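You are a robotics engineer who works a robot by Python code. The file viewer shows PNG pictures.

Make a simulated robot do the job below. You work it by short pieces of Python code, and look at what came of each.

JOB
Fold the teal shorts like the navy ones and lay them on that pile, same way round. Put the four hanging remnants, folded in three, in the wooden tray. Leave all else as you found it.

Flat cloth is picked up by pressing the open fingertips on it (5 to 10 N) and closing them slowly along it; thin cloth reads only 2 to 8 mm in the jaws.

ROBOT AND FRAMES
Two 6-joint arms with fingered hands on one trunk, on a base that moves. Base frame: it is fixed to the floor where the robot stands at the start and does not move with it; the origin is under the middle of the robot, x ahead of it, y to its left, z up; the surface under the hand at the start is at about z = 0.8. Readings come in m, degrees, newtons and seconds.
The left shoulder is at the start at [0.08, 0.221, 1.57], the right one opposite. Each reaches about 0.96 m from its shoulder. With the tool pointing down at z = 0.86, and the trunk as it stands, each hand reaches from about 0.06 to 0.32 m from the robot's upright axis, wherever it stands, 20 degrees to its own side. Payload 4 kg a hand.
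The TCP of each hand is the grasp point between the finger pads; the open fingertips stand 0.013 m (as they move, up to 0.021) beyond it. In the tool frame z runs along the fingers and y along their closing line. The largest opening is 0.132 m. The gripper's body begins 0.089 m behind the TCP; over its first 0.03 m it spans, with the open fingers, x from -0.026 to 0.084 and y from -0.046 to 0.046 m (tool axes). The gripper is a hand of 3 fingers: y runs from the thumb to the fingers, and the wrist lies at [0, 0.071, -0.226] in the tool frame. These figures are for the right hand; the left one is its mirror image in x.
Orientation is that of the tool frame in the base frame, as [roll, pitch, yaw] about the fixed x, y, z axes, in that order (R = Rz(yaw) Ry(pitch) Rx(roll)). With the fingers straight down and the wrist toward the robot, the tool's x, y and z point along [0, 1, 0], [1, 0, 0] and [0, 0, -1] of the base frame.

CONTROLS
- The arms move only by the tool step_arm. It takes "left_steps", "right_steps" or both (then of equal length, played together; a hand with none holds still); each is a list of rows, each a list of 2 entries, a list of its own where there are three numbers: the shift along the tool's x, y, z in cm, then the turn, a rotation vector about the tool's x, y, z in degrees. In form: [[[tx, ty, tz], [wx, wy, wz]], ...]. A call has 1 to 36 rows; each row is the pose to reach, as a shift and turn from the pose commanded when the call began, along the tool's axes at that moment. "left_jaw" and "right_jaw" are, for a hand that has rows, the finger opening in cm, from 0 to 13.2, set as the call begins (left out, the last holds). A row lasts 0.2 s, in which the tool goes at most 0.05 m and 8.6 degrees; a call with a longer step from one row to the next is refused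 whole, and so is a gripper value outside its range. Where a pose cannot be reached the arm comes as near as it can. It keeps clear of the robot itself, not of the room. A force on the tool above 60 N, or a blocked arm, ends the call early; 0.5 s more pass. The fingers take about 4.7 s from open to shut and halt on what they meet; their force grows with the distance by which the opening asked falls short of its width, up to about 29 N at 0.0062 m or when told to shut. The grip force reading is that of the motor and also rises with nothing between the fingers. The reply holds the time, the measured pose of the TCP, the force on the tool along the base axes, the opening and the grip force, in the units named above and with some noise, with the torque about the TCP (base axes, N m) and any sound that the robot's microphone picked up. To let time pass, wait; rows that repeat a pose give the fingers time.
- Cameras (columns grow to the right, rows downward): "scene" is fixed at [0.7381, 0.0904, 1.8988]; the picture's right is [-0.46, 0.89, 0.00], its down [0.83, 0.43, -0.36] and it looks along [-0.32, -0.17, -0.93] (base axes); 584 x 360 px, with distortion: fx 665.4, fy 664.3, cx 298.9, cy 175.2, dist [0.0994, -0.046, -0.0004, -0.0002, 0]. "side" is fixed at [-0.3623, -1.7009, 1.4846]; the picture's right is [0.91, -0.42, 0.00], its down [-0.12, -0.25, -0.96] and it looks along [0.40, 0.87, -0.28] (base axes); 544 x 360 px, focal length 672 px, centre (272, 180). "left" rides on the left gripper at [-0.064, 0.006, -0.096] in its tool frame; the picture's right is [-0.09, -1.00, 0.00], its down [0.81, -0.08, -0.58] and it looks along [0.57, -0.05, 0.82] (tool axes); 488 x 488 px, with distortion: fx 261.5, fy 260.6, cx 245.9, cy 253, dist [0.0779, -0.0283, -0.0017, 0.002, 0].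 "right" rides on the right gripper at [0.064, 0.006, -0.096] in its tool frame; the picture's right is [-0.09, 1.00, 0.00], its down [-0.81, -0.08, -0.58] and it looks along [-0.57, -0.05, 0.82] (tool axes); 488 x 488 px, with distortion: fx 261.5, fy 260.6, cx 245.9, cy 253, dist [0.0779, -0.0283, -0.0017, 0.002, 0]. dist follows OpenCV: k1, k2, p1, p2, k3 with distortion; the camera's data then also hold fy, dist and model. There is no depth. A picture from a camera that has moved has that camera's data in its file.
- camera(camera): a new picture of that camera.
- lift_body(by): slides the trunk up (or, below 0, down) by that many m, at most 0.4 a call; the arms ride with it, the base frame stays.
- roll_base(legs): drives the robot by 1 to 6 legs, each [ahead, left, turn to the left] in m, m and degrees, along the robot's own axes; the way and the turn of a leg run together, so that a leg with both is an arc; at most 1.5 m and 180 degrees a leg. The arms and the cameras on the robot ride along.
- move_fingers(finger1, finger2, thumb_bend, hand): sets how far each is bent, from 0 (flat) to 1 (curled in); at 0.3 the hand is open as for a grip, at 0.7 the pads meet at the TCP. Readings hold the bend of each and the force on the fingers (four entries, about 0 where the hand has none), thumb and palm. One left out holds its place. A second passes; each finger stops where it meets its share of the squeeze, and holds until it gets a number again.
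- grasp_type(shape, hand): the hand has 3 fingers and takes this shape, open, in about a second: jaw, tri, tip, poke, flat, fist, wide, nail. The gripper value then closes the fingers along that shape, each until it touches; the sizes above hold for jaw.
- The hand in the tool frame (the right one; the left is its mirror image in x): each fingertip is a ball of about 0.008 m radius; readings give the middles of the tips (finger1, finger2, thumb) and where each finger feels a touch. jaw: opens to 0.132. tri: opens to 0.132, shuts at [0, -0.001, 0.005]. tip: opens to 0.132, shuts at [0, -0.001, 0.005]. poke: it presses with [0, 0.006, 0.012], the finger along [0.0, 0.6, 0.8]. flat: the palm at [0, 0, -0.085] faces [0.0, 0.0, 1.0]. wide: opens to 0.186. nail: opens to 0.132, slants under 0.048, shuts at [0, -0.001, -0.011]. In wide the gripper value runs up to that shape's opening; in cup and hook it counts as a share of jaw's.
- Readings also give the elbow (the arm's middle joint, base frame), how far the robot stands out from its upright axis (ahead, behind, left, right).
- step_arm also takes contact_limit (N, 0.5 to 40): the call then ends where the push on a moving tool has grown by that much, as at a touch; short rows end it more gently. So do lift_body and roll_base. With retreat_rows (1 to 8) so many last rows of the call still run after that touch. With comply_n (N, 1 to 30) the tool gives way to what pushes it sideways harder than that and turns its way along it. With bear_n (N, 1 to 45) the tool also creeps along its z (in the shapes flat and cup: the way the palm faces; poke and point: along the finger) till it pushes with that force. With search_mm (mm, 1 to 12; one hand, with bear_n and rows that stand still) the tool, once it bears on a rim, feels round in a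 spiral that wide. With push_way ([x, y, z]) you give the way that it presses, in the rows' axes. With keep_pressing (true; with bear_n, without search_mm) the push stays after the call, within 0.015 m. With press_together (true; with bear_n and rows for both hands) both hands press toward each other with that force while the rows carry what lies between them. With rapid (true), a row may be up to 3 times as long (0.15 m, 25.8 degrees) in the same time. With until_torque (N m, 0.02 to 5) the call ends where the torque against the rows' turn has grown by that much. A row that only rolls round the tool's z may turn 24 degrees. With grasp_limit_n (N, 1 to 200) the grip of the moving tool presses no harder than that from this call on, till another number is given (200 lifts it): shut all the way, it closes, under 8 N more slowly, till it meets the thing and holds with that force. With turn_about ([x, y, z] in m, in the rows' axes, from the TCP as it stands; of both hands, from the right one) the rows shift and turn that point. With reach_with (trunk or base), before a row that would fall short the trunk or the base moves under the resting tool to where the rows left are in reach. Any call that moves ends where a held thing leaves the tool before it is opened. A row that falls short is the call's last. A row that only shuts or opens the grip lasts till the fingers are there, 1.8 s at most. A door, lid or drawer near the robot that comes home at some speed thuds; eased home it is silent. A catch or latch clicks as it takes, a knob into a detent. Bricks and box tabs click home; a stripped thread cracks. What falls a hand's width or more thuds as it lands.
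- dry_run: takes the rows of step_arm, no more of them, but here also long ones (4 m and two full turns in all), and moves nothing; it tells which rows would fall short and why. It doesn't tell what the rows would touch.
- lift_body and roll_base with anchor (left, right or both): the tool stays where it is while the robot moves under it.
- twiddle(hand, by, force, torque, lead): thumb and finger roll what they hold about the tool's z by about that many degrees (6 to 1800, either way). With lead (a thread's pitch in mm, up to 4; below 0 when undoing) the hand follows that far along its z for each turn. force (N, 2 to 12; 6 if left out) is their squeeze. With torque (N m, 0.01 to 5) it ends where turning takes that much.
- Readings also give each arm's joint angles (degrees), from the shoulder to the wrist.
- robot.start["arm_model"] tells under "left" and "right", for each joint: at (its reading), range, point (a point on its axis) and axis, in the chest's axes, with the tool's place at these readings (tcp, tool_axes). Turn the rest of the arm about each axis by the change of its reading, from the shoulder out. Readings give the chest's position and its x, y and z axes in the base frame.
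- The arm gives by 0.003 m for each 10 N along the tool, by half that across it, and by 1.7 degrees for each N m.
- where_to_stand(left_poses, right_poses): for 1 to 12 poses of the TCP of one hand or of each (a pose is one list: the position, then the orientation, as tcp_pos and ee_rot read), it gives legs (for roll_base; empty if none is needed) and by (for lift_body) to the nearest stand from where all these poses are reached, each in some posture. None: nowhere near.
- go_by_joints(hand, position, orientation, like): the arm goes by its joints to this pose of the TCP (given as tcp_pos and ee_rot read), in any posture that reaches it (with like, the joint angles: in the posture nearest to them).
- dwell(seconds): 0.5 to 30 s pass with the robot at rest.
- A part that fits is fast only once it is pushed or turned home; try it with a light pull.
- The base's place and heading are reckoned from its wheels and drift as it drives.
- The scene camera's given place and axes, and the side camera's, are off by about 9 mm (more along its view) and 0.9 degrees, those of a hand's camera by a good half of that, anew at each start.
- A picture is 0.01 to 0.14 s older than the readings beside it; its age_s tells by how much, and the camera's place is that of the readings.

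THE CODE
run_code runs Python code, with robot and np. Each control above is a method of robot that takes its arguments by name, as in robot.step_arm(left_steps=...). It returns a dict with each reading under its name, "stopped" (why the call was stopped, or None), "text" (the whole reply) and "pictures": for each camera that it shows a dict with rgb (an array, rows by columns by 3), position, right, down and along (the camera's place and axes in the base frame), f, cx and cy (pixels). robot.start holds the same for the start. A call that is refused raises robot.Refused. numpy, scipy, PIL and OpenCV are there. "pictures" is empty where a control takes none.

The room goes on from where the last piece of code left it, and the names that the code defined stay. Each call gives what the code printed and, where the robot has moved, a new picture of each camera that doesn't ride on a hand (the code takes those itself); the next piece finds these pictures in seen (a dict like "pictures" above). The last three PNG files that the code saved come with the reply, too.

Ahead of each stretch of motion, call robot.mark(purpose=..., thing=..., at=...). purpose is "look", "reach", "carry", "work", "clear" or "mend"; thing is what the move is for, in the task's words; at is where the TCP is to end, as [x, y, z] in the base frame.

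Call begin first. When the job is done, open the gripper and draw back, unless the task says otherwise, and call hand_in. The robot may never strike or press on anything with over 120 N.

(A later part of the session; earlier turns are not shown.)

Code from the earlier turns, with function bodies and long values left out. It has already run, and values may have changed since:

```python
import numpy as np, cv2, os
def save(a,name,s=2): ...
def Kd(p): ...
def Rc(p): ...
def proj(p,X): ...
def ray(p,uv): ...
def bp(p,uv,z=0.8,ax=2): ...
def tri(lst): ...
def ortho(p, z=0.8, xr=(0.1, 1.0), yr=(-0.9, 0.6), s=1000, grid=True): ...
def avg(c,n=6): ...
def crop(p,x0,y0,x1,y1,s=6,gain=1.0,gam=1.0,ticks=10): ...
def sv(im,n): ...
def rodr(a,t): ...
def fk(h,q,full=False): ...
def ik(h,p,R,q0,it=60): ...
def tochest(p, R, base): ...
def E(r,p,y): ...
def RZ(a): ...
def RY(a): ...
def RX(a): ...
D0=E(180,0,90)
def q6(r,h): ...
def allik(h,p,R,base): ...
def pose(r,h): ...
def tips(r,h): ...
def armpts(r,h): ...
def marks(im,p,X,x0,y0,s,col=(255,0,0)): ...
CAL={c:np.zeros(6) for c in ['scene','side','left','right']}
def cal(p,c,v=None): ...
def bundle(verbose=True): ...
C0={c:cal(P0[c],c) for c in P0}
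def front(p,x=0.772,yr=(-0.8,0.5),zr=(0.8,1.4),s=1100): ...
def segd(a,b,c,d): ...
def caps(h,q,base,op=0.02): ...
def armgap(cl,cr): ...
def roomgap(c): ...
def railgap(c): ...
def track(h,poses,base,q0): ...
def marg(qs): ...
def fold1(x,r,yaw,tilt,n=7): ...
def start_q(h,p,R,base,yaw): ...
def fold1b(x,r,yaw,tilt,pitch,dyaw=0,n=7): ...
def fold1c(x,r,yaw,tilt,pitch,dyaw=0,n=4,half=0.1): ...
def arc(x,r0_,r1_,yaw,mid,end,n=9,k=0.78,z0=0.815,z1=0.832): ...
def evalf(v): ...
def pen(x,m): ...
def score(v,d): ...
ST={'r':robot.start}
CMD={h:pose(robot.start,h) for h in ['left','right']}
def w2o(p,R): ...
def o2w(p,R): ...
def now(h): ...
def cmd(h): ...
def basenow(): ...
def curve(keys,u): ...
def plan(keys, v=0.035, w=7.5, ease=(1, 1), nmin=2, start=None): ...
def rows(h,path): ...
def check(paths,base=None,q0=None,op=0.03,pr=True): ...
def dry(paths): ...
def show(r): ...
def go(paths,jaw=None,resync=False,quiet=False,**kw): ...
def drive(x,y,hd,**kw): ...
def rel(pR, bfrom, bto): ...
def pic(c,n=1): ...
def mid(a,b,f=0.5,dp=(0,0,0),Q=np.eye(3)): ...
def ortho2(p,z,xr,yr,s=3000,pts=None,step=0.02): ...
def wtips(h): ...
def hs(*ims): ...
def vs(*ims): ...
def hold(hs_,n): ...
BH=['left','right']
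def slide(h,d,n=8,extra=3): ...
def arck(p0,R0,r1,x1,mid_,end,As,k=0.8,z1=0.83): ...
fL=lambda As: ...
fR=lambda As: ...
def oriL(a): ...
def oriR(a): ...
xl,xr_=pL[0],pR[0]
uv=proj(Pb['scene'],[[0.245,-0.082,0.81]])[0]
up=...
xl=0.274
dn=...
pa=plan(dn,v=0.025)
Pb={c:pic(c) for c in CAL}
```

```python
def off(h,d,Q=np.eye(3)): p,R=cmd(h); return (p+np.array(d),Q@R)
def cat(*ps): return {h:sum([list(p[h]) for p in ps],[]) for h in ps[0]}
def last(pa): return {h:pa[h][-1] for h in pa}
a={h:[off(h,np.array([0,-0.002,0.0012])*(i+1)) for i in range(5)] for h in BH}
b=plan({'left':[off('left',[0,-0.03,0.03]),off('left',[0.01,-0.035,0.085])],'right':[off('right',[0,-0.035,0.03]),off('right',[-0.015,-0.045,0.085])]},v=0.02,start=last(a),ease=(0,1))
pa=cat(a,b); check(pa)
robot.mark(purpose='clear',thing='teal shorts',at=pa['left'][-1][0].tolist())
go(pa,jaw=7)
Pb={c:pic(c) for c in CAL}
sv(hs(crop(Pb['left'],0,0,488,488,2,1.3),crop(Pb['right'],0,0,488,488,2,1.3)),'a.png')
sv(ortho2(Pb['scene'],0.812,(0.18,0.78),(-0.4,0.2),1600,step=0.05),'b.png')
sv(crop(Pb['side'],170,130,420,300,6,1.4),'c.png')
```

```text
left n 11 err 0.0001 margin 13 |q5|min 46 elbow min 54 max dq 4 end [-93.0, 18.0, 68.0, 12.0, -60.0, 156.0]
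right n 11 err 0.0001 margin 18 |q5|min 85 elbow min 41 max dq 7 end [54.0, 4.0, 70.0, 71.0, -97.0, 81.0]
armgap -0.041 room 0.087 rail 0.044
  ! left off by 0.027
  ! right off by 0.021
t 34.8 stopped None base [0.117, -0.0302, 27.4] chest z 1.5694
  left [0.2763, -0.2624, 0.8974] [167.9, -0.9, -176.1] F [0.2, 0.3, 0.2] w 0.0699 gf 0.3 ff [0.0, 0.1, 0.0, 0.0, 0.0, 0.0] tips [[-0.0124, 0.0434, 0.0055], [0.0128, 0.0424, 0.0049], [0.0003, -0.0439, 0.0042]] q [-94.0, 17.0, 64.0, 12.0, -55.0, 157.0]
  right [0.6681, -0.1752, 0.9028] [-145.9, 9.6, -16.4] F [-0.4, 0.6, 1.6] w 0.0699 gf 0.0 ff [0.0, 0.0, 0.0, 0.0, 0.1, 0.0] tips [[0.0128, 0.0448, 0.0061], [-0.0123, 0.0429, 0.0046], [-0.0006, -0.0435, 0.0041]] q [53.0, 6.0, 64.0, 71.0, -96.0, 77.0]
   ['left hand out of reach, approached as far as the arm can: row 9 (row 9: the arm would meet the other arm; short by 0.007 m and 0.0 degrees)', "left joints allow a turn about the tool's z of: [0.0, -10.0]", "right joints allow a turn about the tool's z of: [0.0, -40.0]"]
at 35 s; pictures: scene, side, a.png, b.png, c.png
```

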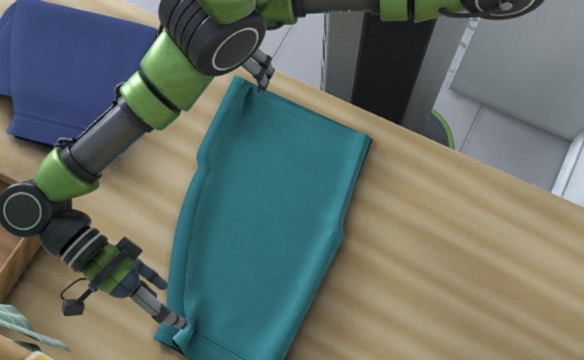

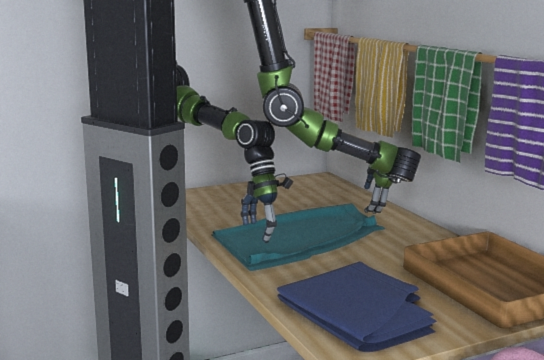

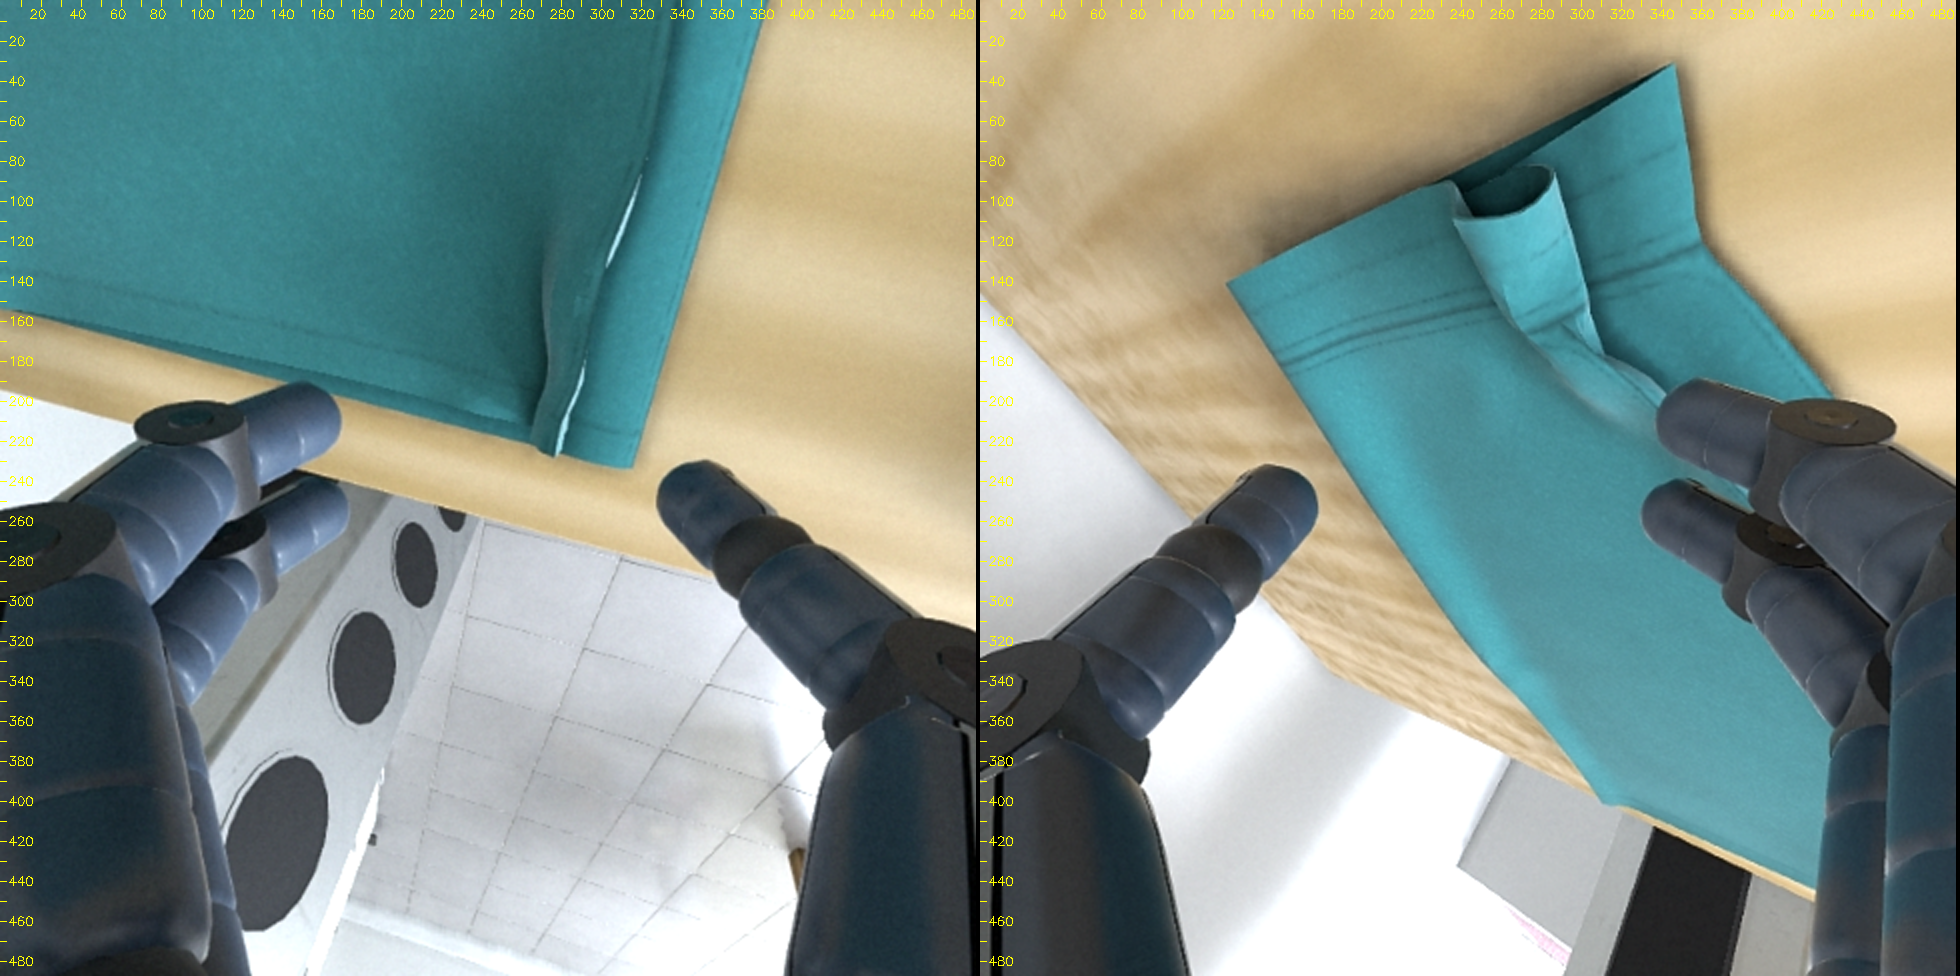

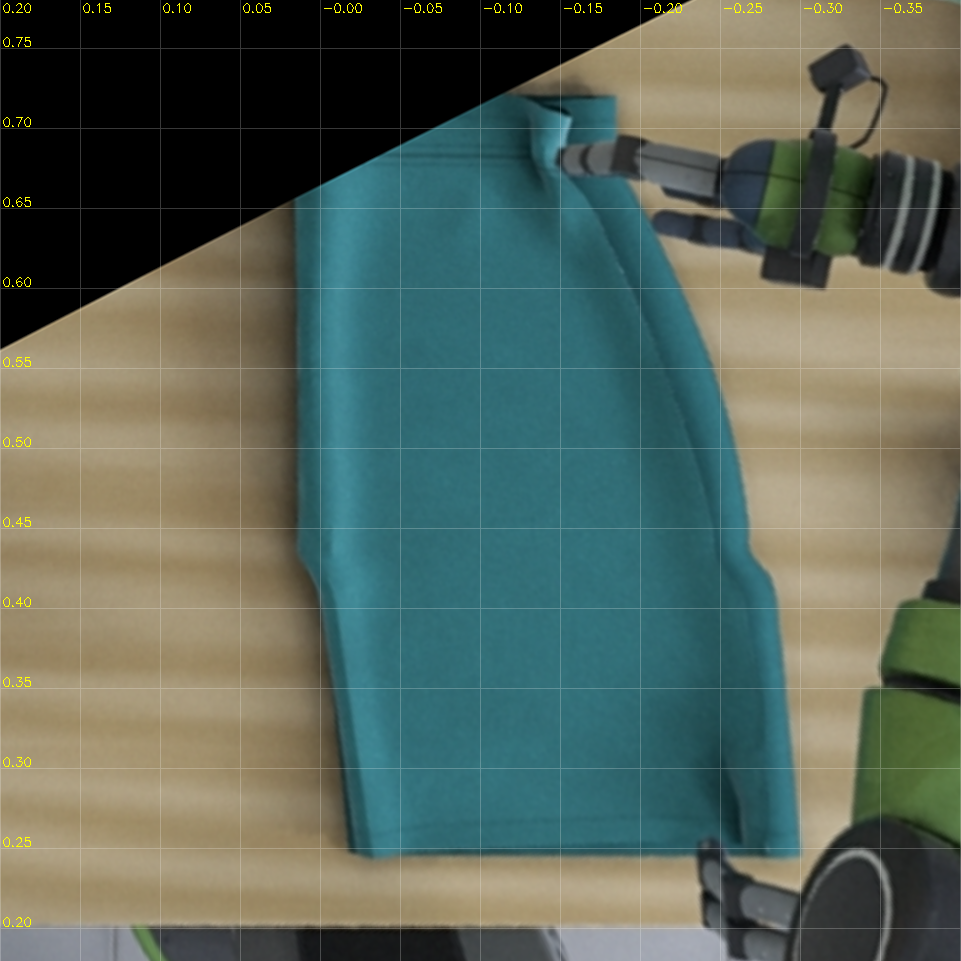

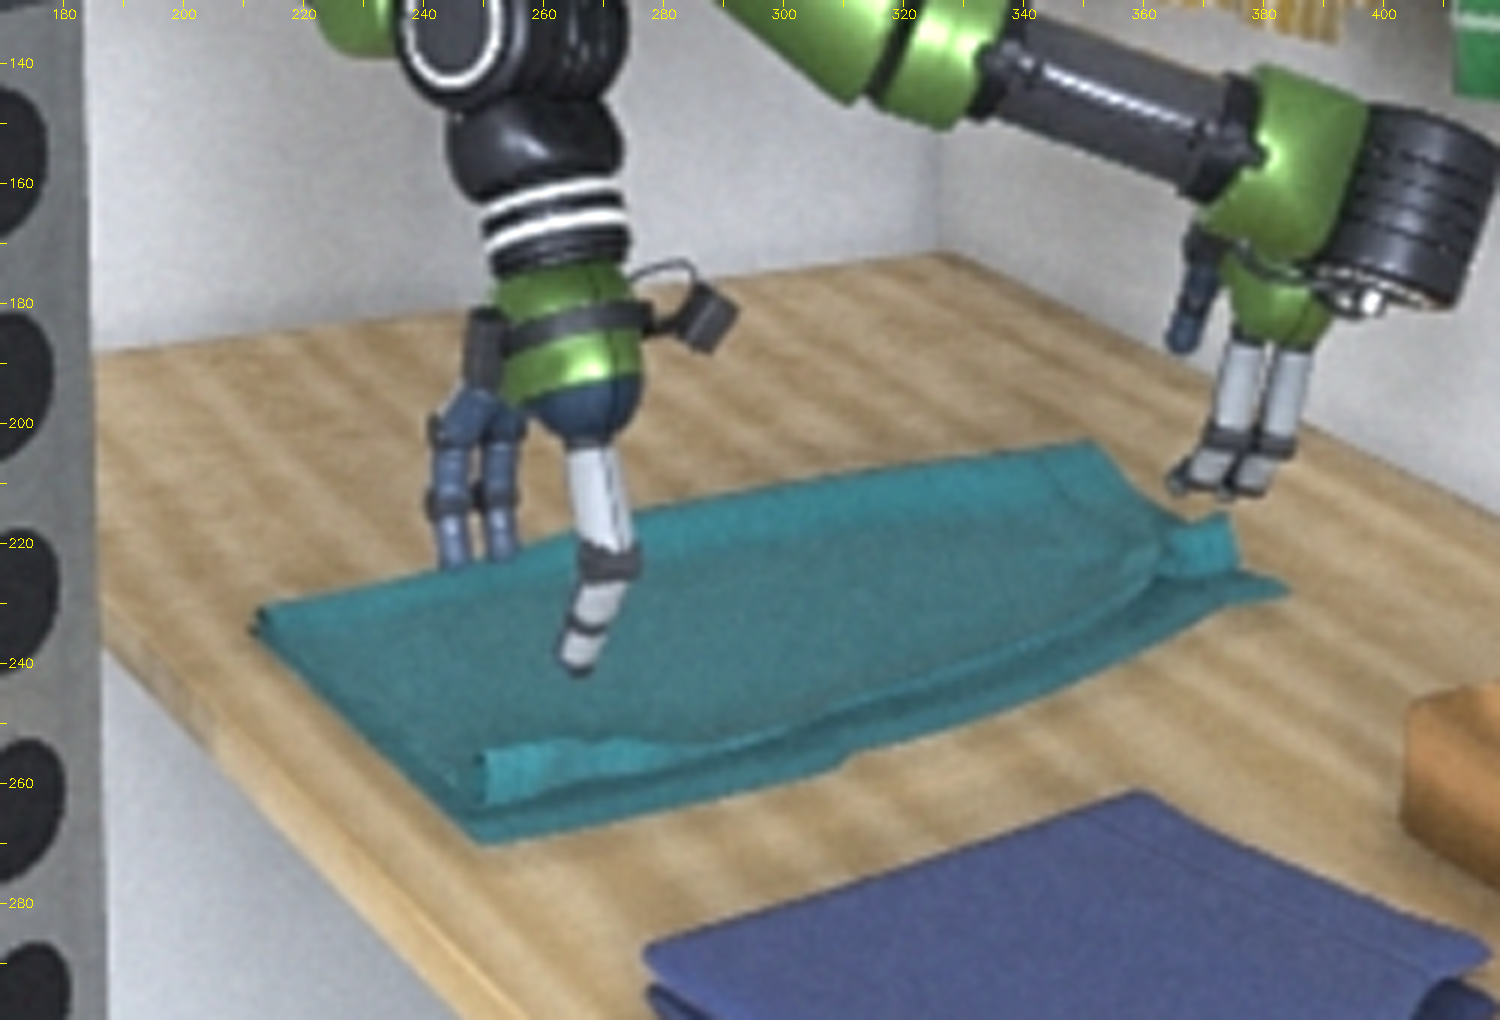

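```python
for h in BH: CMD[h]=pose(ST['r'],h)
def go(paths,jaw=None,resync=False,quiet=False,**kw):
    n=len(next(iter(paths.values())))
    for i in range(0,n,36):
        a={h+'_steps':rows(h,p[i:i+36]) for h,p in paths.items()}
        if jaw is not None and i==0:
            for h in paths:
                j=jaw.get(h) if isinstance(jaw,dict) else jaw
                if j is not None: a[h+'_jaw']=j
        r=robot.step_arm(**a,**kw); ST['r']=r
        short='out of reach' in r['text']
        for h,p in paths.items():
            tgt=w2o(*p[i:i+36][-1]); m=pose(r,h); o=np.linalg.norm(tgt[0]-m[0])
            CMD[h]=m if (r['stopped'] or resync or short) else tgt
            if o>0.005 and not resync: print('  !',h,'off by %.3f'%o)
        if r['stopped'] or short: show(r); raise RuntimeError('ended early')
    if not quiet: show(r)
    return r
def ok(paths):
    t=robot.dry_run(**{h+'_steps':rows(h,p[:36]) for h,p in paths.items()})['text']
    good='every row is in reach' in t
    if not good: print(t)
    return good
print('present armgap',check(hold(BH,1)) and '')
print('wood leg',bp(C0['right'],[(115,483)],0.0).round(2),bp(C0['right'],[(115,483)],0.5).round(2),'basket',bp(C0['right'],[(165,480),(310,473)],0.72).round(2))
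print('left corner',tri([(Pb['left'],(277,226)),(Pb['side'],(250,255))]),'waist corner',tri([(Pb['right'],(237,108)),(Pb['side'],(373.5,215.5))]))
for base in [basenow(),(0.03,-0.125,0,1.569),(0.05,-0.2,14,1.569),(0.03,-0.25,14,1.569)]:
    Q={}
    for h,y in [('left',-0.025),('right',-0.225)]:
        q,e=ik(h,*tochest([0.455,y,0.817],D0,base),[0,10,60,0,-100,0]); Q[h]=q
        q2,e2=ik(h,*tochest([0.455,y,0.87],D0,base),q); print(np.round(base,2),h,q.round(),round(e,4),q2.round(),round(e2,4))
    print(armgap(caps('left',Q['left'],base),caps('right',Q['right'],base)))
```

```text
left n 1 err 0.0001 margin 13 |q5|min 55 elbow min 63 max dq 0 end [-94.0, 18.0, 63.0, 12.0, -55.0, 156.0]
right n 1 err 0.0001 margin 19 |q5|min 96 elbow min 63 max dq 0 end [53.0, 7.0, 63.0, 71.0, -96.0, 77.0]
armgap -0.006 room 0.128 rail 0.062
present armgap 
wood leg [[-1.23 -3.74  0.  ]] [[-0.34 -1.93  0.5 ]] basket [[ 0.2  -1.12  0.72]
 [ 0.63 -1.1   0.72]]
left corner (array([ 0.2537161 , -0.27370587,  0.83602403]), [0.0011, 0.0011]) waist corner (array([ 0.7124838 , -0.1359691 ,  0.82873035]), [0.0004, 0.0004])
[ 0.12 -0.03 27.4   1.57] left [-55.  37.  12.  17. -86.  20.] 0.0018 [ -52.  124.    2.   99.  -94. -172.] 1.2555
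[ 0.12 -0.03 27.4   1.57] right [  36.  -16.   85.   -6. -109.   -9.] 0.0001 [  36.  -19.   97.   -6. -115.  -10.] 0.0179
0.01858539764173079
[ 0.03 -0.12  0.    1.57] left [ -16.   15.   50.   11. -104.   15.] 0.0 [ -16.   11.   66.   12. -115.   18.] 0.004
[ 0.03 -0.12  0.    1.57] right [ -16.   16.   50.   11. -104.   15.] 0.0 [ -16.   11.   66.   12. -115.   18.] 0.0039
0.018008539206484056
[ 0.05 -0.2  14.    1.57] left [ -21.   21.   42.    5. -103.    7.] 0.0002 [ -21.   15.   61.    5. -115.    8.] 0.0022
[ 0.05 -0.2  14.    1.57] right [ -12.    6.   63.   17. -105.   25.] 0.0 [ -12.    3.   76.   18. -115.   29.] 0.0003
0.018017608441902033
[ 0.03 -0.25 14.    1.57] left [ -15.   25.   35.    1. -100.    1.] 0.0002 [ -15.   18.   56.    1. -114.    1.] 0.0002
[ 0.03 -0.25 14.    1.57] right [ -17.   14.   52.   20. -101.   29.] 0.0001 [ -17.   10.   68.   21. -112.   33.] 0.0
0.01802261110724017
at 35 s; pictures: none, as the robot has not moved
```

```python
def attip(tipw,R,tip): return (np.array(tipw)-R@np.array(tip),R)
RLs=RX(12)@RZ(94)@D0; RRs=RX(24)@RZ(-96)@D0
tL=[0,-0.0439,0.0042]; tR=[0,0.044,0.005]
kL=[attip(t,RLs,tL) for t in [(0.264,-0.238,0.853),(0.264,-0.235,0.824),(0.264,-0.262,0.820),(0.264,-0.283,0.816)]]
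kR=[attip(t,RRs,tR) for t in [(0.696,-0.112,0.856),(0.697,-0.107,0.825),(0.697,-0.145,0.821),(0.697,-0.170,0.817)]]
pa=plan({'left':kL,'right':kR},v=0.016); check(pa,op=0.07)
RP=RY(-18)@D0
k2={'left':[(kL[-1][0]+[0.005,0.012,0.045],RLs),(np.array([0.36,-0.09,0.895]),RY(-10)@RZ(55)@D0),(np.array([0.445,-0.02,0.89]),RP)],
    'right':[(kR[-1][0]+[-0.005,-0.006,0.045],RRs),(np.array([0.59,-0.22,0.895]),RY(-10)@RX(10)@RZ(-60)@D0),(np.array([0.445,-0.23,0.89]),RP)]}
pb=plan(k2,v=0.035,w=8,start=last(pa)); Q=check(cat(pa,pb),op=0.07)
B2=(0.03,-0.25,14,1.569); b0=np.array(basenow()); q={h:Q[h][-1] for h in BH}
for f in np.linspace(0,1,5):
    b=b0+(np.array(B2)-b0)*f
    for h in BH: q[h],e=ik(h,*tochest(*pb[h][-1],b),q[h]); print(h,q[h].round(),round(e,4),end=' ')
    print(round(armgap(caps('left',q['left'],b),caps('right',q['right'],b)),3))
print(len(pa['left']),len(pb['left']),ok(pa),ok({h:pa[h][3::4]+pb[h] for h in BH}))
```

```text
left n 15 err 0.0001 margin 11 |q5|min 42 elbow min 51 max dq 4 end [-96.0, 18.0, 51.0, 12.0, -42.0, 155.0]
right n 15 err 0.0001 margin 20 |q5|min 79 elbow min 44 max dq 5 end [41.0, 16.0, 44.0, 63.0, -85.0, 62.0]
armgap -0.005 room 0.086 rail 0.008
left n 32 err 0.0001 margin 11 |q5|min 42 elbow min 51 max dq 14 end [-59.0, 7.0, 76.0, 12.0, -102.0, 33.0]
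right n 32 err 0.0002 margin 2 |q5|min 79 elbow min 44 max dq 9 end [42.0, -32.0, 111.0, -6.0, -100.0, -15.0]
armgap -0.005 room 0.086 rail 0.006
left [ -59.    7.   76.   12. -102.   33.] 0.0001 right [  42.  -32.  111.   -6. -100.  -15.] 0.0002 0.028
left [ -49.    4.   80.   10. -104.   26.] 0.0001 right [  17.  -28.  109.    3. -102.    7.] 0.0 0.028
left [ -38.    2.   82.    7. -106.   18.] 0.0001 right [  -2.  -21.  104.    8. -103.   23.] 0.0 0.028
left [ -26.    1.   83.    4. -106.    9.] 0.0001 right [ -14.  -13.   97.   12. -104.   32.] 0.0 0.028
left [ -15.    2.   83.    0. -107.    1.] 0.0001 right [ -23.   -3.   88.   14. -103.   38.] 0.0 0.028
right hand would fall short: row 17, 18, 19, 20 (row 17: the arm would meet the robot's body; short by 0.004 m and 2.0 degrees; the last pose is in reach with the trunk moved by -0.8 m; with reach_with the robot looks for a place from which the rows are in reach)
left fingertips at the last pose, as now bent (base frame): [[0.488, -0.032, 0.898], [0.488, -0.008, 0.898], [0.405, -0.02, 0.872]]
right fingertips at the last pose, as now bent (base frame): [[0.489, -0.217, 0.898], [0.488, -0.241, 0.898], [0.405, -0.229, 0.872]]
15 17 True False
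at 35 s; pictures: scene, side
```

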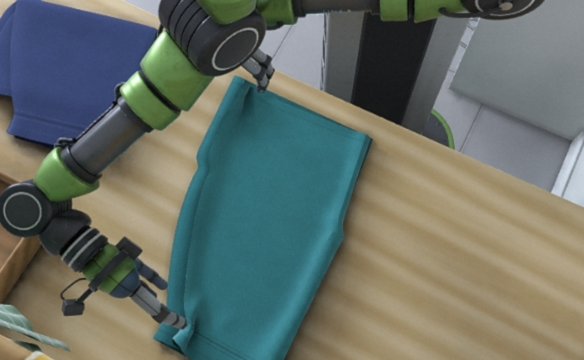

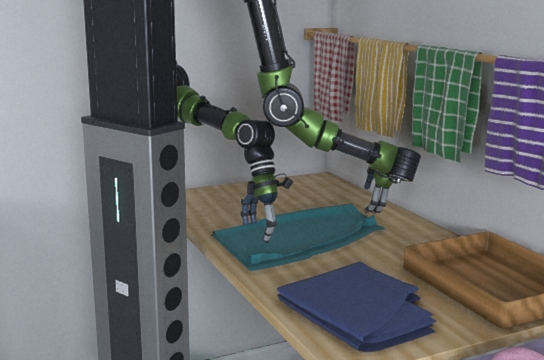

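```python
RRs=RY(-6)@RX(24)@RZ(-94)@D0
kR=[attip(t,RRs,tR) for t in [(0.696,-0.112,0.856),(0.697,-0.107,0.826),(0.697,-0.145,0.822),(0.697,-0.170,0.818)]]
pa=plan({'left':kL,'right':kR},v=0.016)
pb=plan({'left':[(kL[-1][0]+[0.008,0.012,0.045],RLs)],'right':[(kR[-1][0]+[-0.015,-0.008,0.045],RRs)]},v=0.025,start=last(pa))
pa=cat(pa,pb); check(pa,op=0.07)
if ok(pa):
    robot.mark(purpose='work',thing='teal shorts',at=kL[-1][0].tolist())
    go(pa)
    Pb={c:pic(c) for c in CAL}
    sv(hs(crop(Pb['left'],0,0,488,488,2,1.3),crop(Pb['right'],0,0,488,488,2,1.3)),'a.png')
    sv(ortho2(Pb['scene'],0.812,(0.18,0.78),(-0.4,0.2),1600,step=0.05),'b.png')
    sv(crop(Pb['side'],170,130,420,300,6,1.4),'c.png')
```

```text
left n 19 err 0.0002 margin 11 |q5|min 42 elbow min 51 max dq 6 end [-94.0, 12.0, 67.0, 11.0, -53.0, 156.0]
right n 19 err 0.0001 margin 20 |q5|min 79 elbow min 50 max dq 7 end [44.0, 5.0, 68.0, 62.0, -92.0, 65.0]
armgap -0.005 room 0.095 rail 0.027
t 39.2 stopped None base [0.117, -0.0302, 27.4] chest z 1.5694
  left [0.2691, -0.2284, 0.8736] [167.8, 0.4, -176.2] F [0.5, -0.1, -0.2] w 0.0697 gf 0.0 ff [0.0, 0.1, 0.0, 0.0, 0.0, 0.1] tips [[-0.0124, 0.0434, 0.0055], [0.0128, 0.0424, 0.0049], [0.0003, -0.0439, 0.0042]] q [-94.0, 12.0, 67.0, 11.0, -53.0, 156.0]
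  right [0.6837, -0.14, 0.8855] [-155.8, -4.7, -3.7] F [-0.6, -0.2, 1.0] w 0.0694 gf 0.1 ff [0.0, 0.1, 0.0, 0.0, 0.1, 0.0] tips [[0.0129, 0.043, 0.0053], [-0.0123, 0.0429, 0.0046], [-0.0006, -0.0435, 0.0041]] q [43.0, 4.0, 70.0, 62.0, -92.0, 65.0]
   ["left joints allow a turn about the tool's z of: [60.0, -10.0]", "right joints allow a turn about the tool's z of: [30.0, -190.0]"]
at 39 s; pictures: scene, side, a.png, b.png, c.png
```

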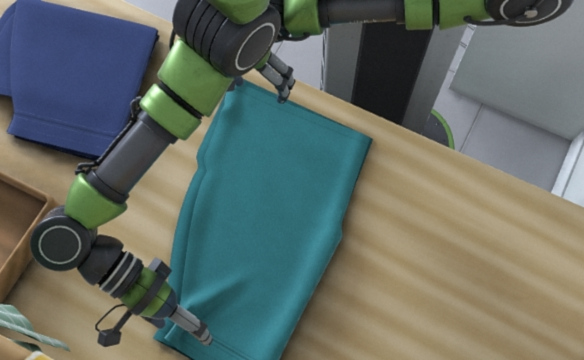

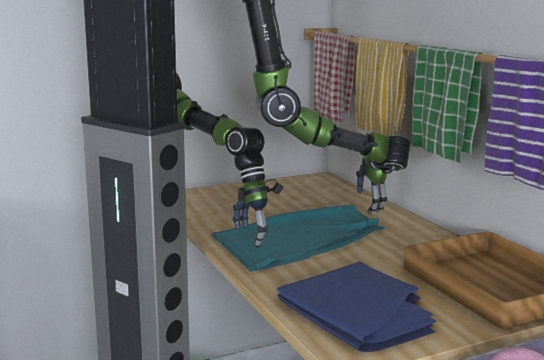

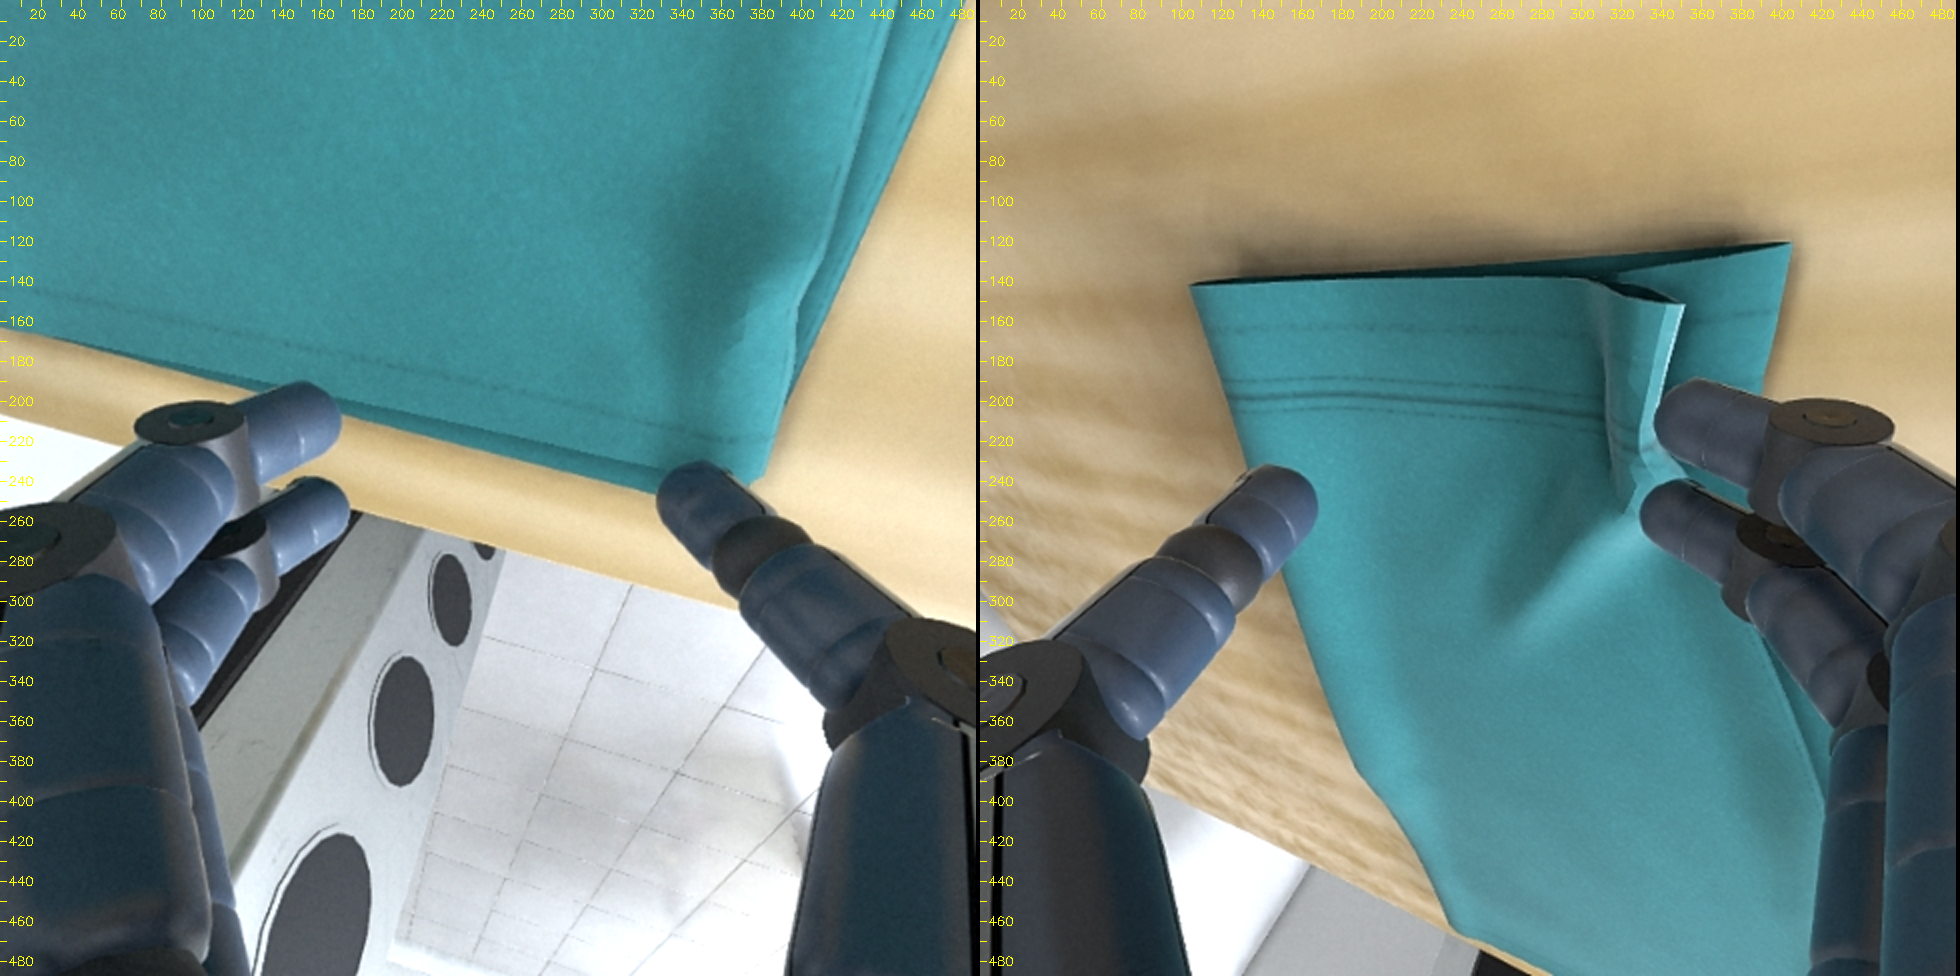

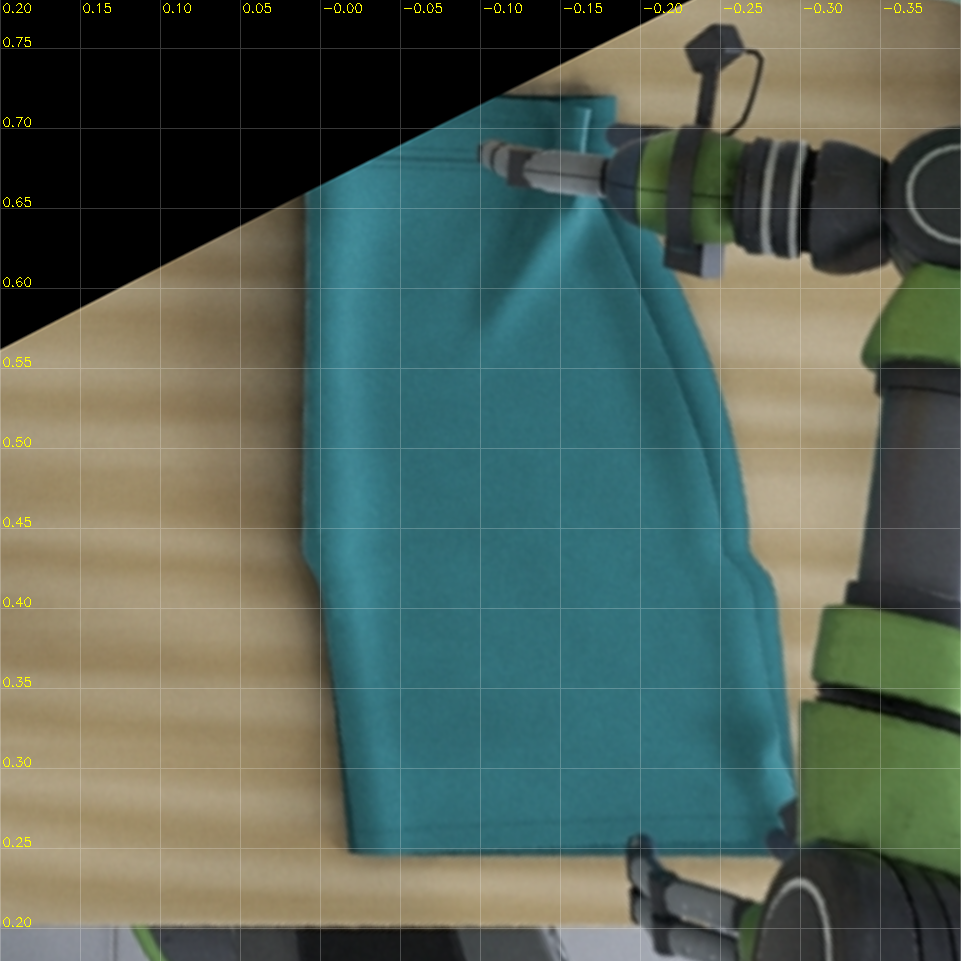

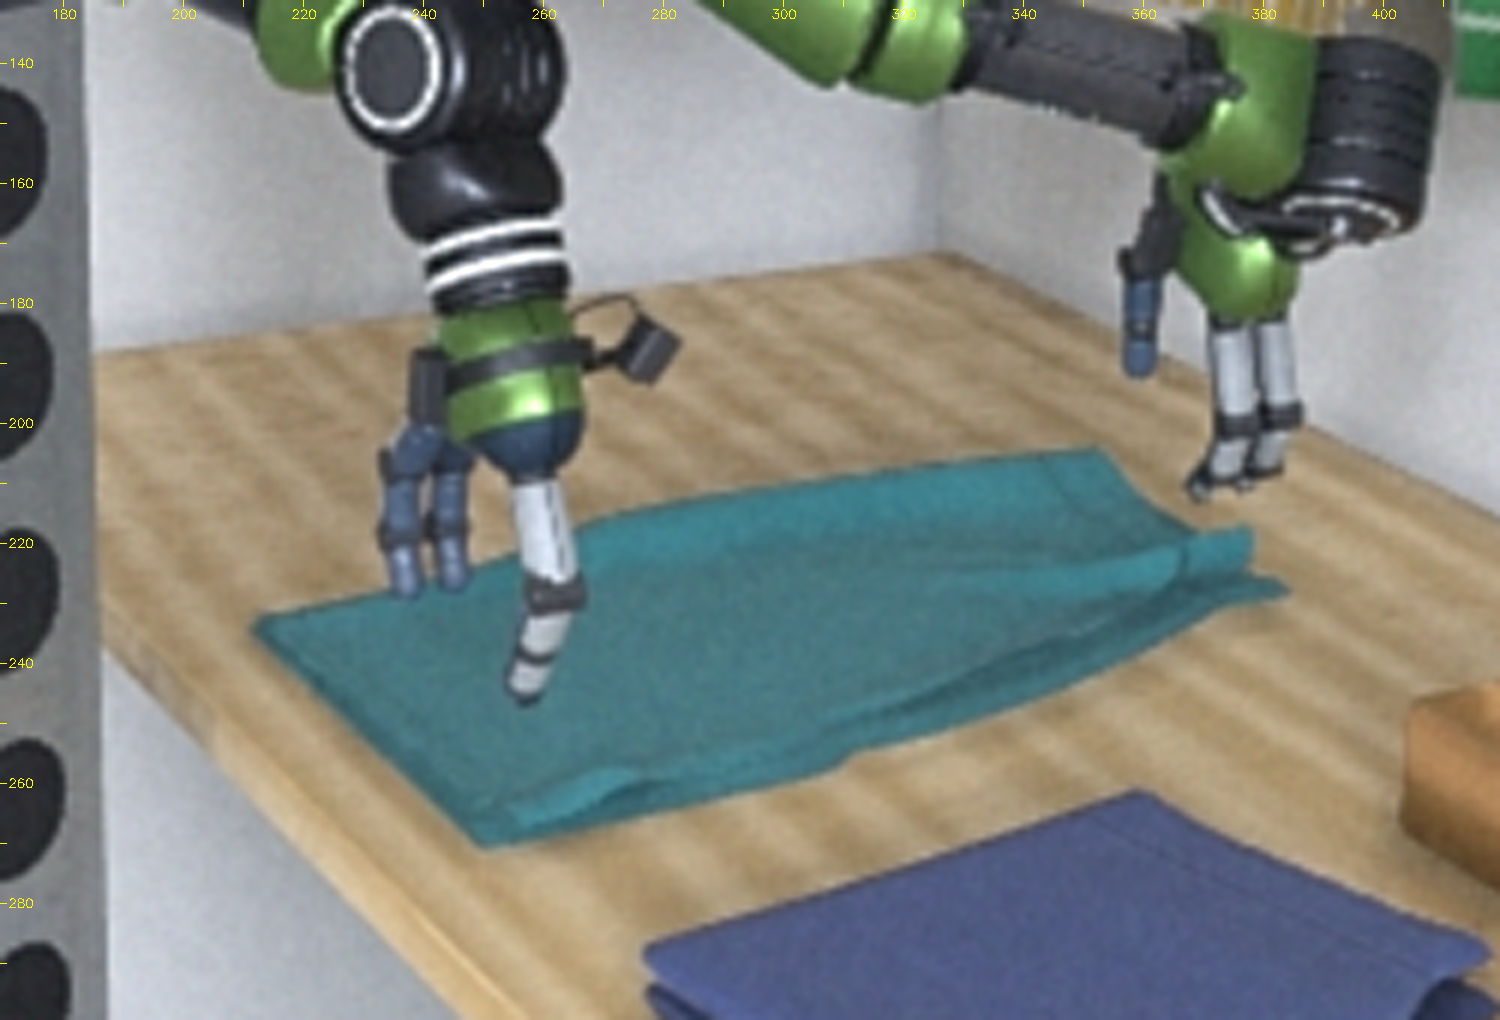

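```python
RP=RY(-15)@D0
k2={'left':[(np.array([0.35,-0.10,0.89]),RY(-8)@RZ(55)@D0),(np.array([0.455,-0.02,0.885]),RP)],
    'right':[(np.array([0.61,-0.20,0.895]),RY(-10)@RX(10)@RZ(-58)@D0),(np.array([0.495,-0.235,0.885]),RY(-12)@RZ(-8)@D0)]}
pb=plan(k2,v=0.04,w=8); Q=check(pb,op=0.07)
q={h:Q[h][-1] for h in BH}
for f in np.linspace(0,1,5):
    b=b0+(np.array(B2)-b0)*f
    for h in BH: q[h],e=ik(h,*tochest(*pb[h][-1],b),q[h]); print(h,q[h].round(),round(e,4),end=' ')
    print(round(armgap(caps('left',q['left'],b),caps('right',q['right'],b)),3))
if ok(pb):
    robot.mark(purpose='reach',thing='teal shorts',at=[0.455,-0.02,0.885])
    go(pb,jaw=7.5,quiet=True)
    drive(*B2[:3],anchor='both')
    Pb={c:pic(c,2) for c in CAL}
    X=np.vstack([wtips('left'),wtips('right')])
    sv(hs(crop(Pb['left'],0,0,488,488,2,1.3),crop(Pb['right'],0,0,488,488,2,1.3)),'a.png')
    sv(marks(crop(Pb['scene'],150,60,420,330,4,1.3),Pb['scene'],X,150,60,4),'b.png')
    sv(marks(crop(Pb['side'],170,130,420,300,6,1.4),Pb['side'],X,170,130,6),'c.png')
```

```text
left n 14 err 0.0000 margin 12 |q5|min 53 elbow min 70 max dq 14 end [-58.0, 11.0, 71.0, 13.0, -103.0, 31.0]
right n 14 err 0.0001 margin 1 |q5|min 93 elbow min 69 max dq 7 end [41.0, -21.0, 103.0, -2.0, -110.0, -7.0]
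armgap 0.004 room 0.120 rail 0.040
left [ -58.   11.   71.   13. -103.   31.] 0.0 right [  41.  -21.  103.   -2. -110.   -7.] 0.0001 0.055
left [ -48.    8.   75.   10. -105.   24.] 0.0001 right [  22.  -17.  100.    6. -110.   10.] 0.0 0.055
left [ -37.    6.   77.    7. -107.   17.] 0.0001 right [   7.  -11.   95.   12. -109.   23.] 0.0 0.055
left [ -26.    5.   78.    4. -108.    9.] 0.0001 right [  -6.   -4.   88.   16. -107.   32.] 0.0 0.055
left [ -15.    6.   77.    0. -108.    1.] 0.0001 right [ -15.    5.   77.   18. -104.   38.] 0.0 0.055
t 48.1 stopped None base [0.0323, -0.249, 14.1] chest z 1.5694
  left [0.4541, -0.0161, 0.8843] [165.3, 0.0, 90.3] F [0.9, 0.9, 0.7] w 0.0741 gf 0.1 ff [0.0, 0.1, 0.0, 0.0, 0.1, 0.0] tips [[-0.0122, 0.0445, 0.0054], [0.0121, 0.0448, 0.0046], [-0.0006, -0.0465, 0.004]] q [-14.0, 5.0, 78.0, 0.0, -108.0, 0.0]
  right [0.4945, -0.232, 0.8845] [168.0, -1.4, 82.3] F [-0.9, -0.6, 0.1] w 0.0729 gf 0.0 ff [0.1, 0.0, 0.0, 0.0, 0.0, 0.0] tips [[0.0117, 0.0445, 0.0052], [-0.0125, 0.0448, 0.0046], [-0.0004, -0.0461, 0.0046]] q [-16.0, 5.0, 78.0, 18.0, -104.0, 39.0]
at 48 s; pictures: scene, side, a.png, b.png, c.png
```

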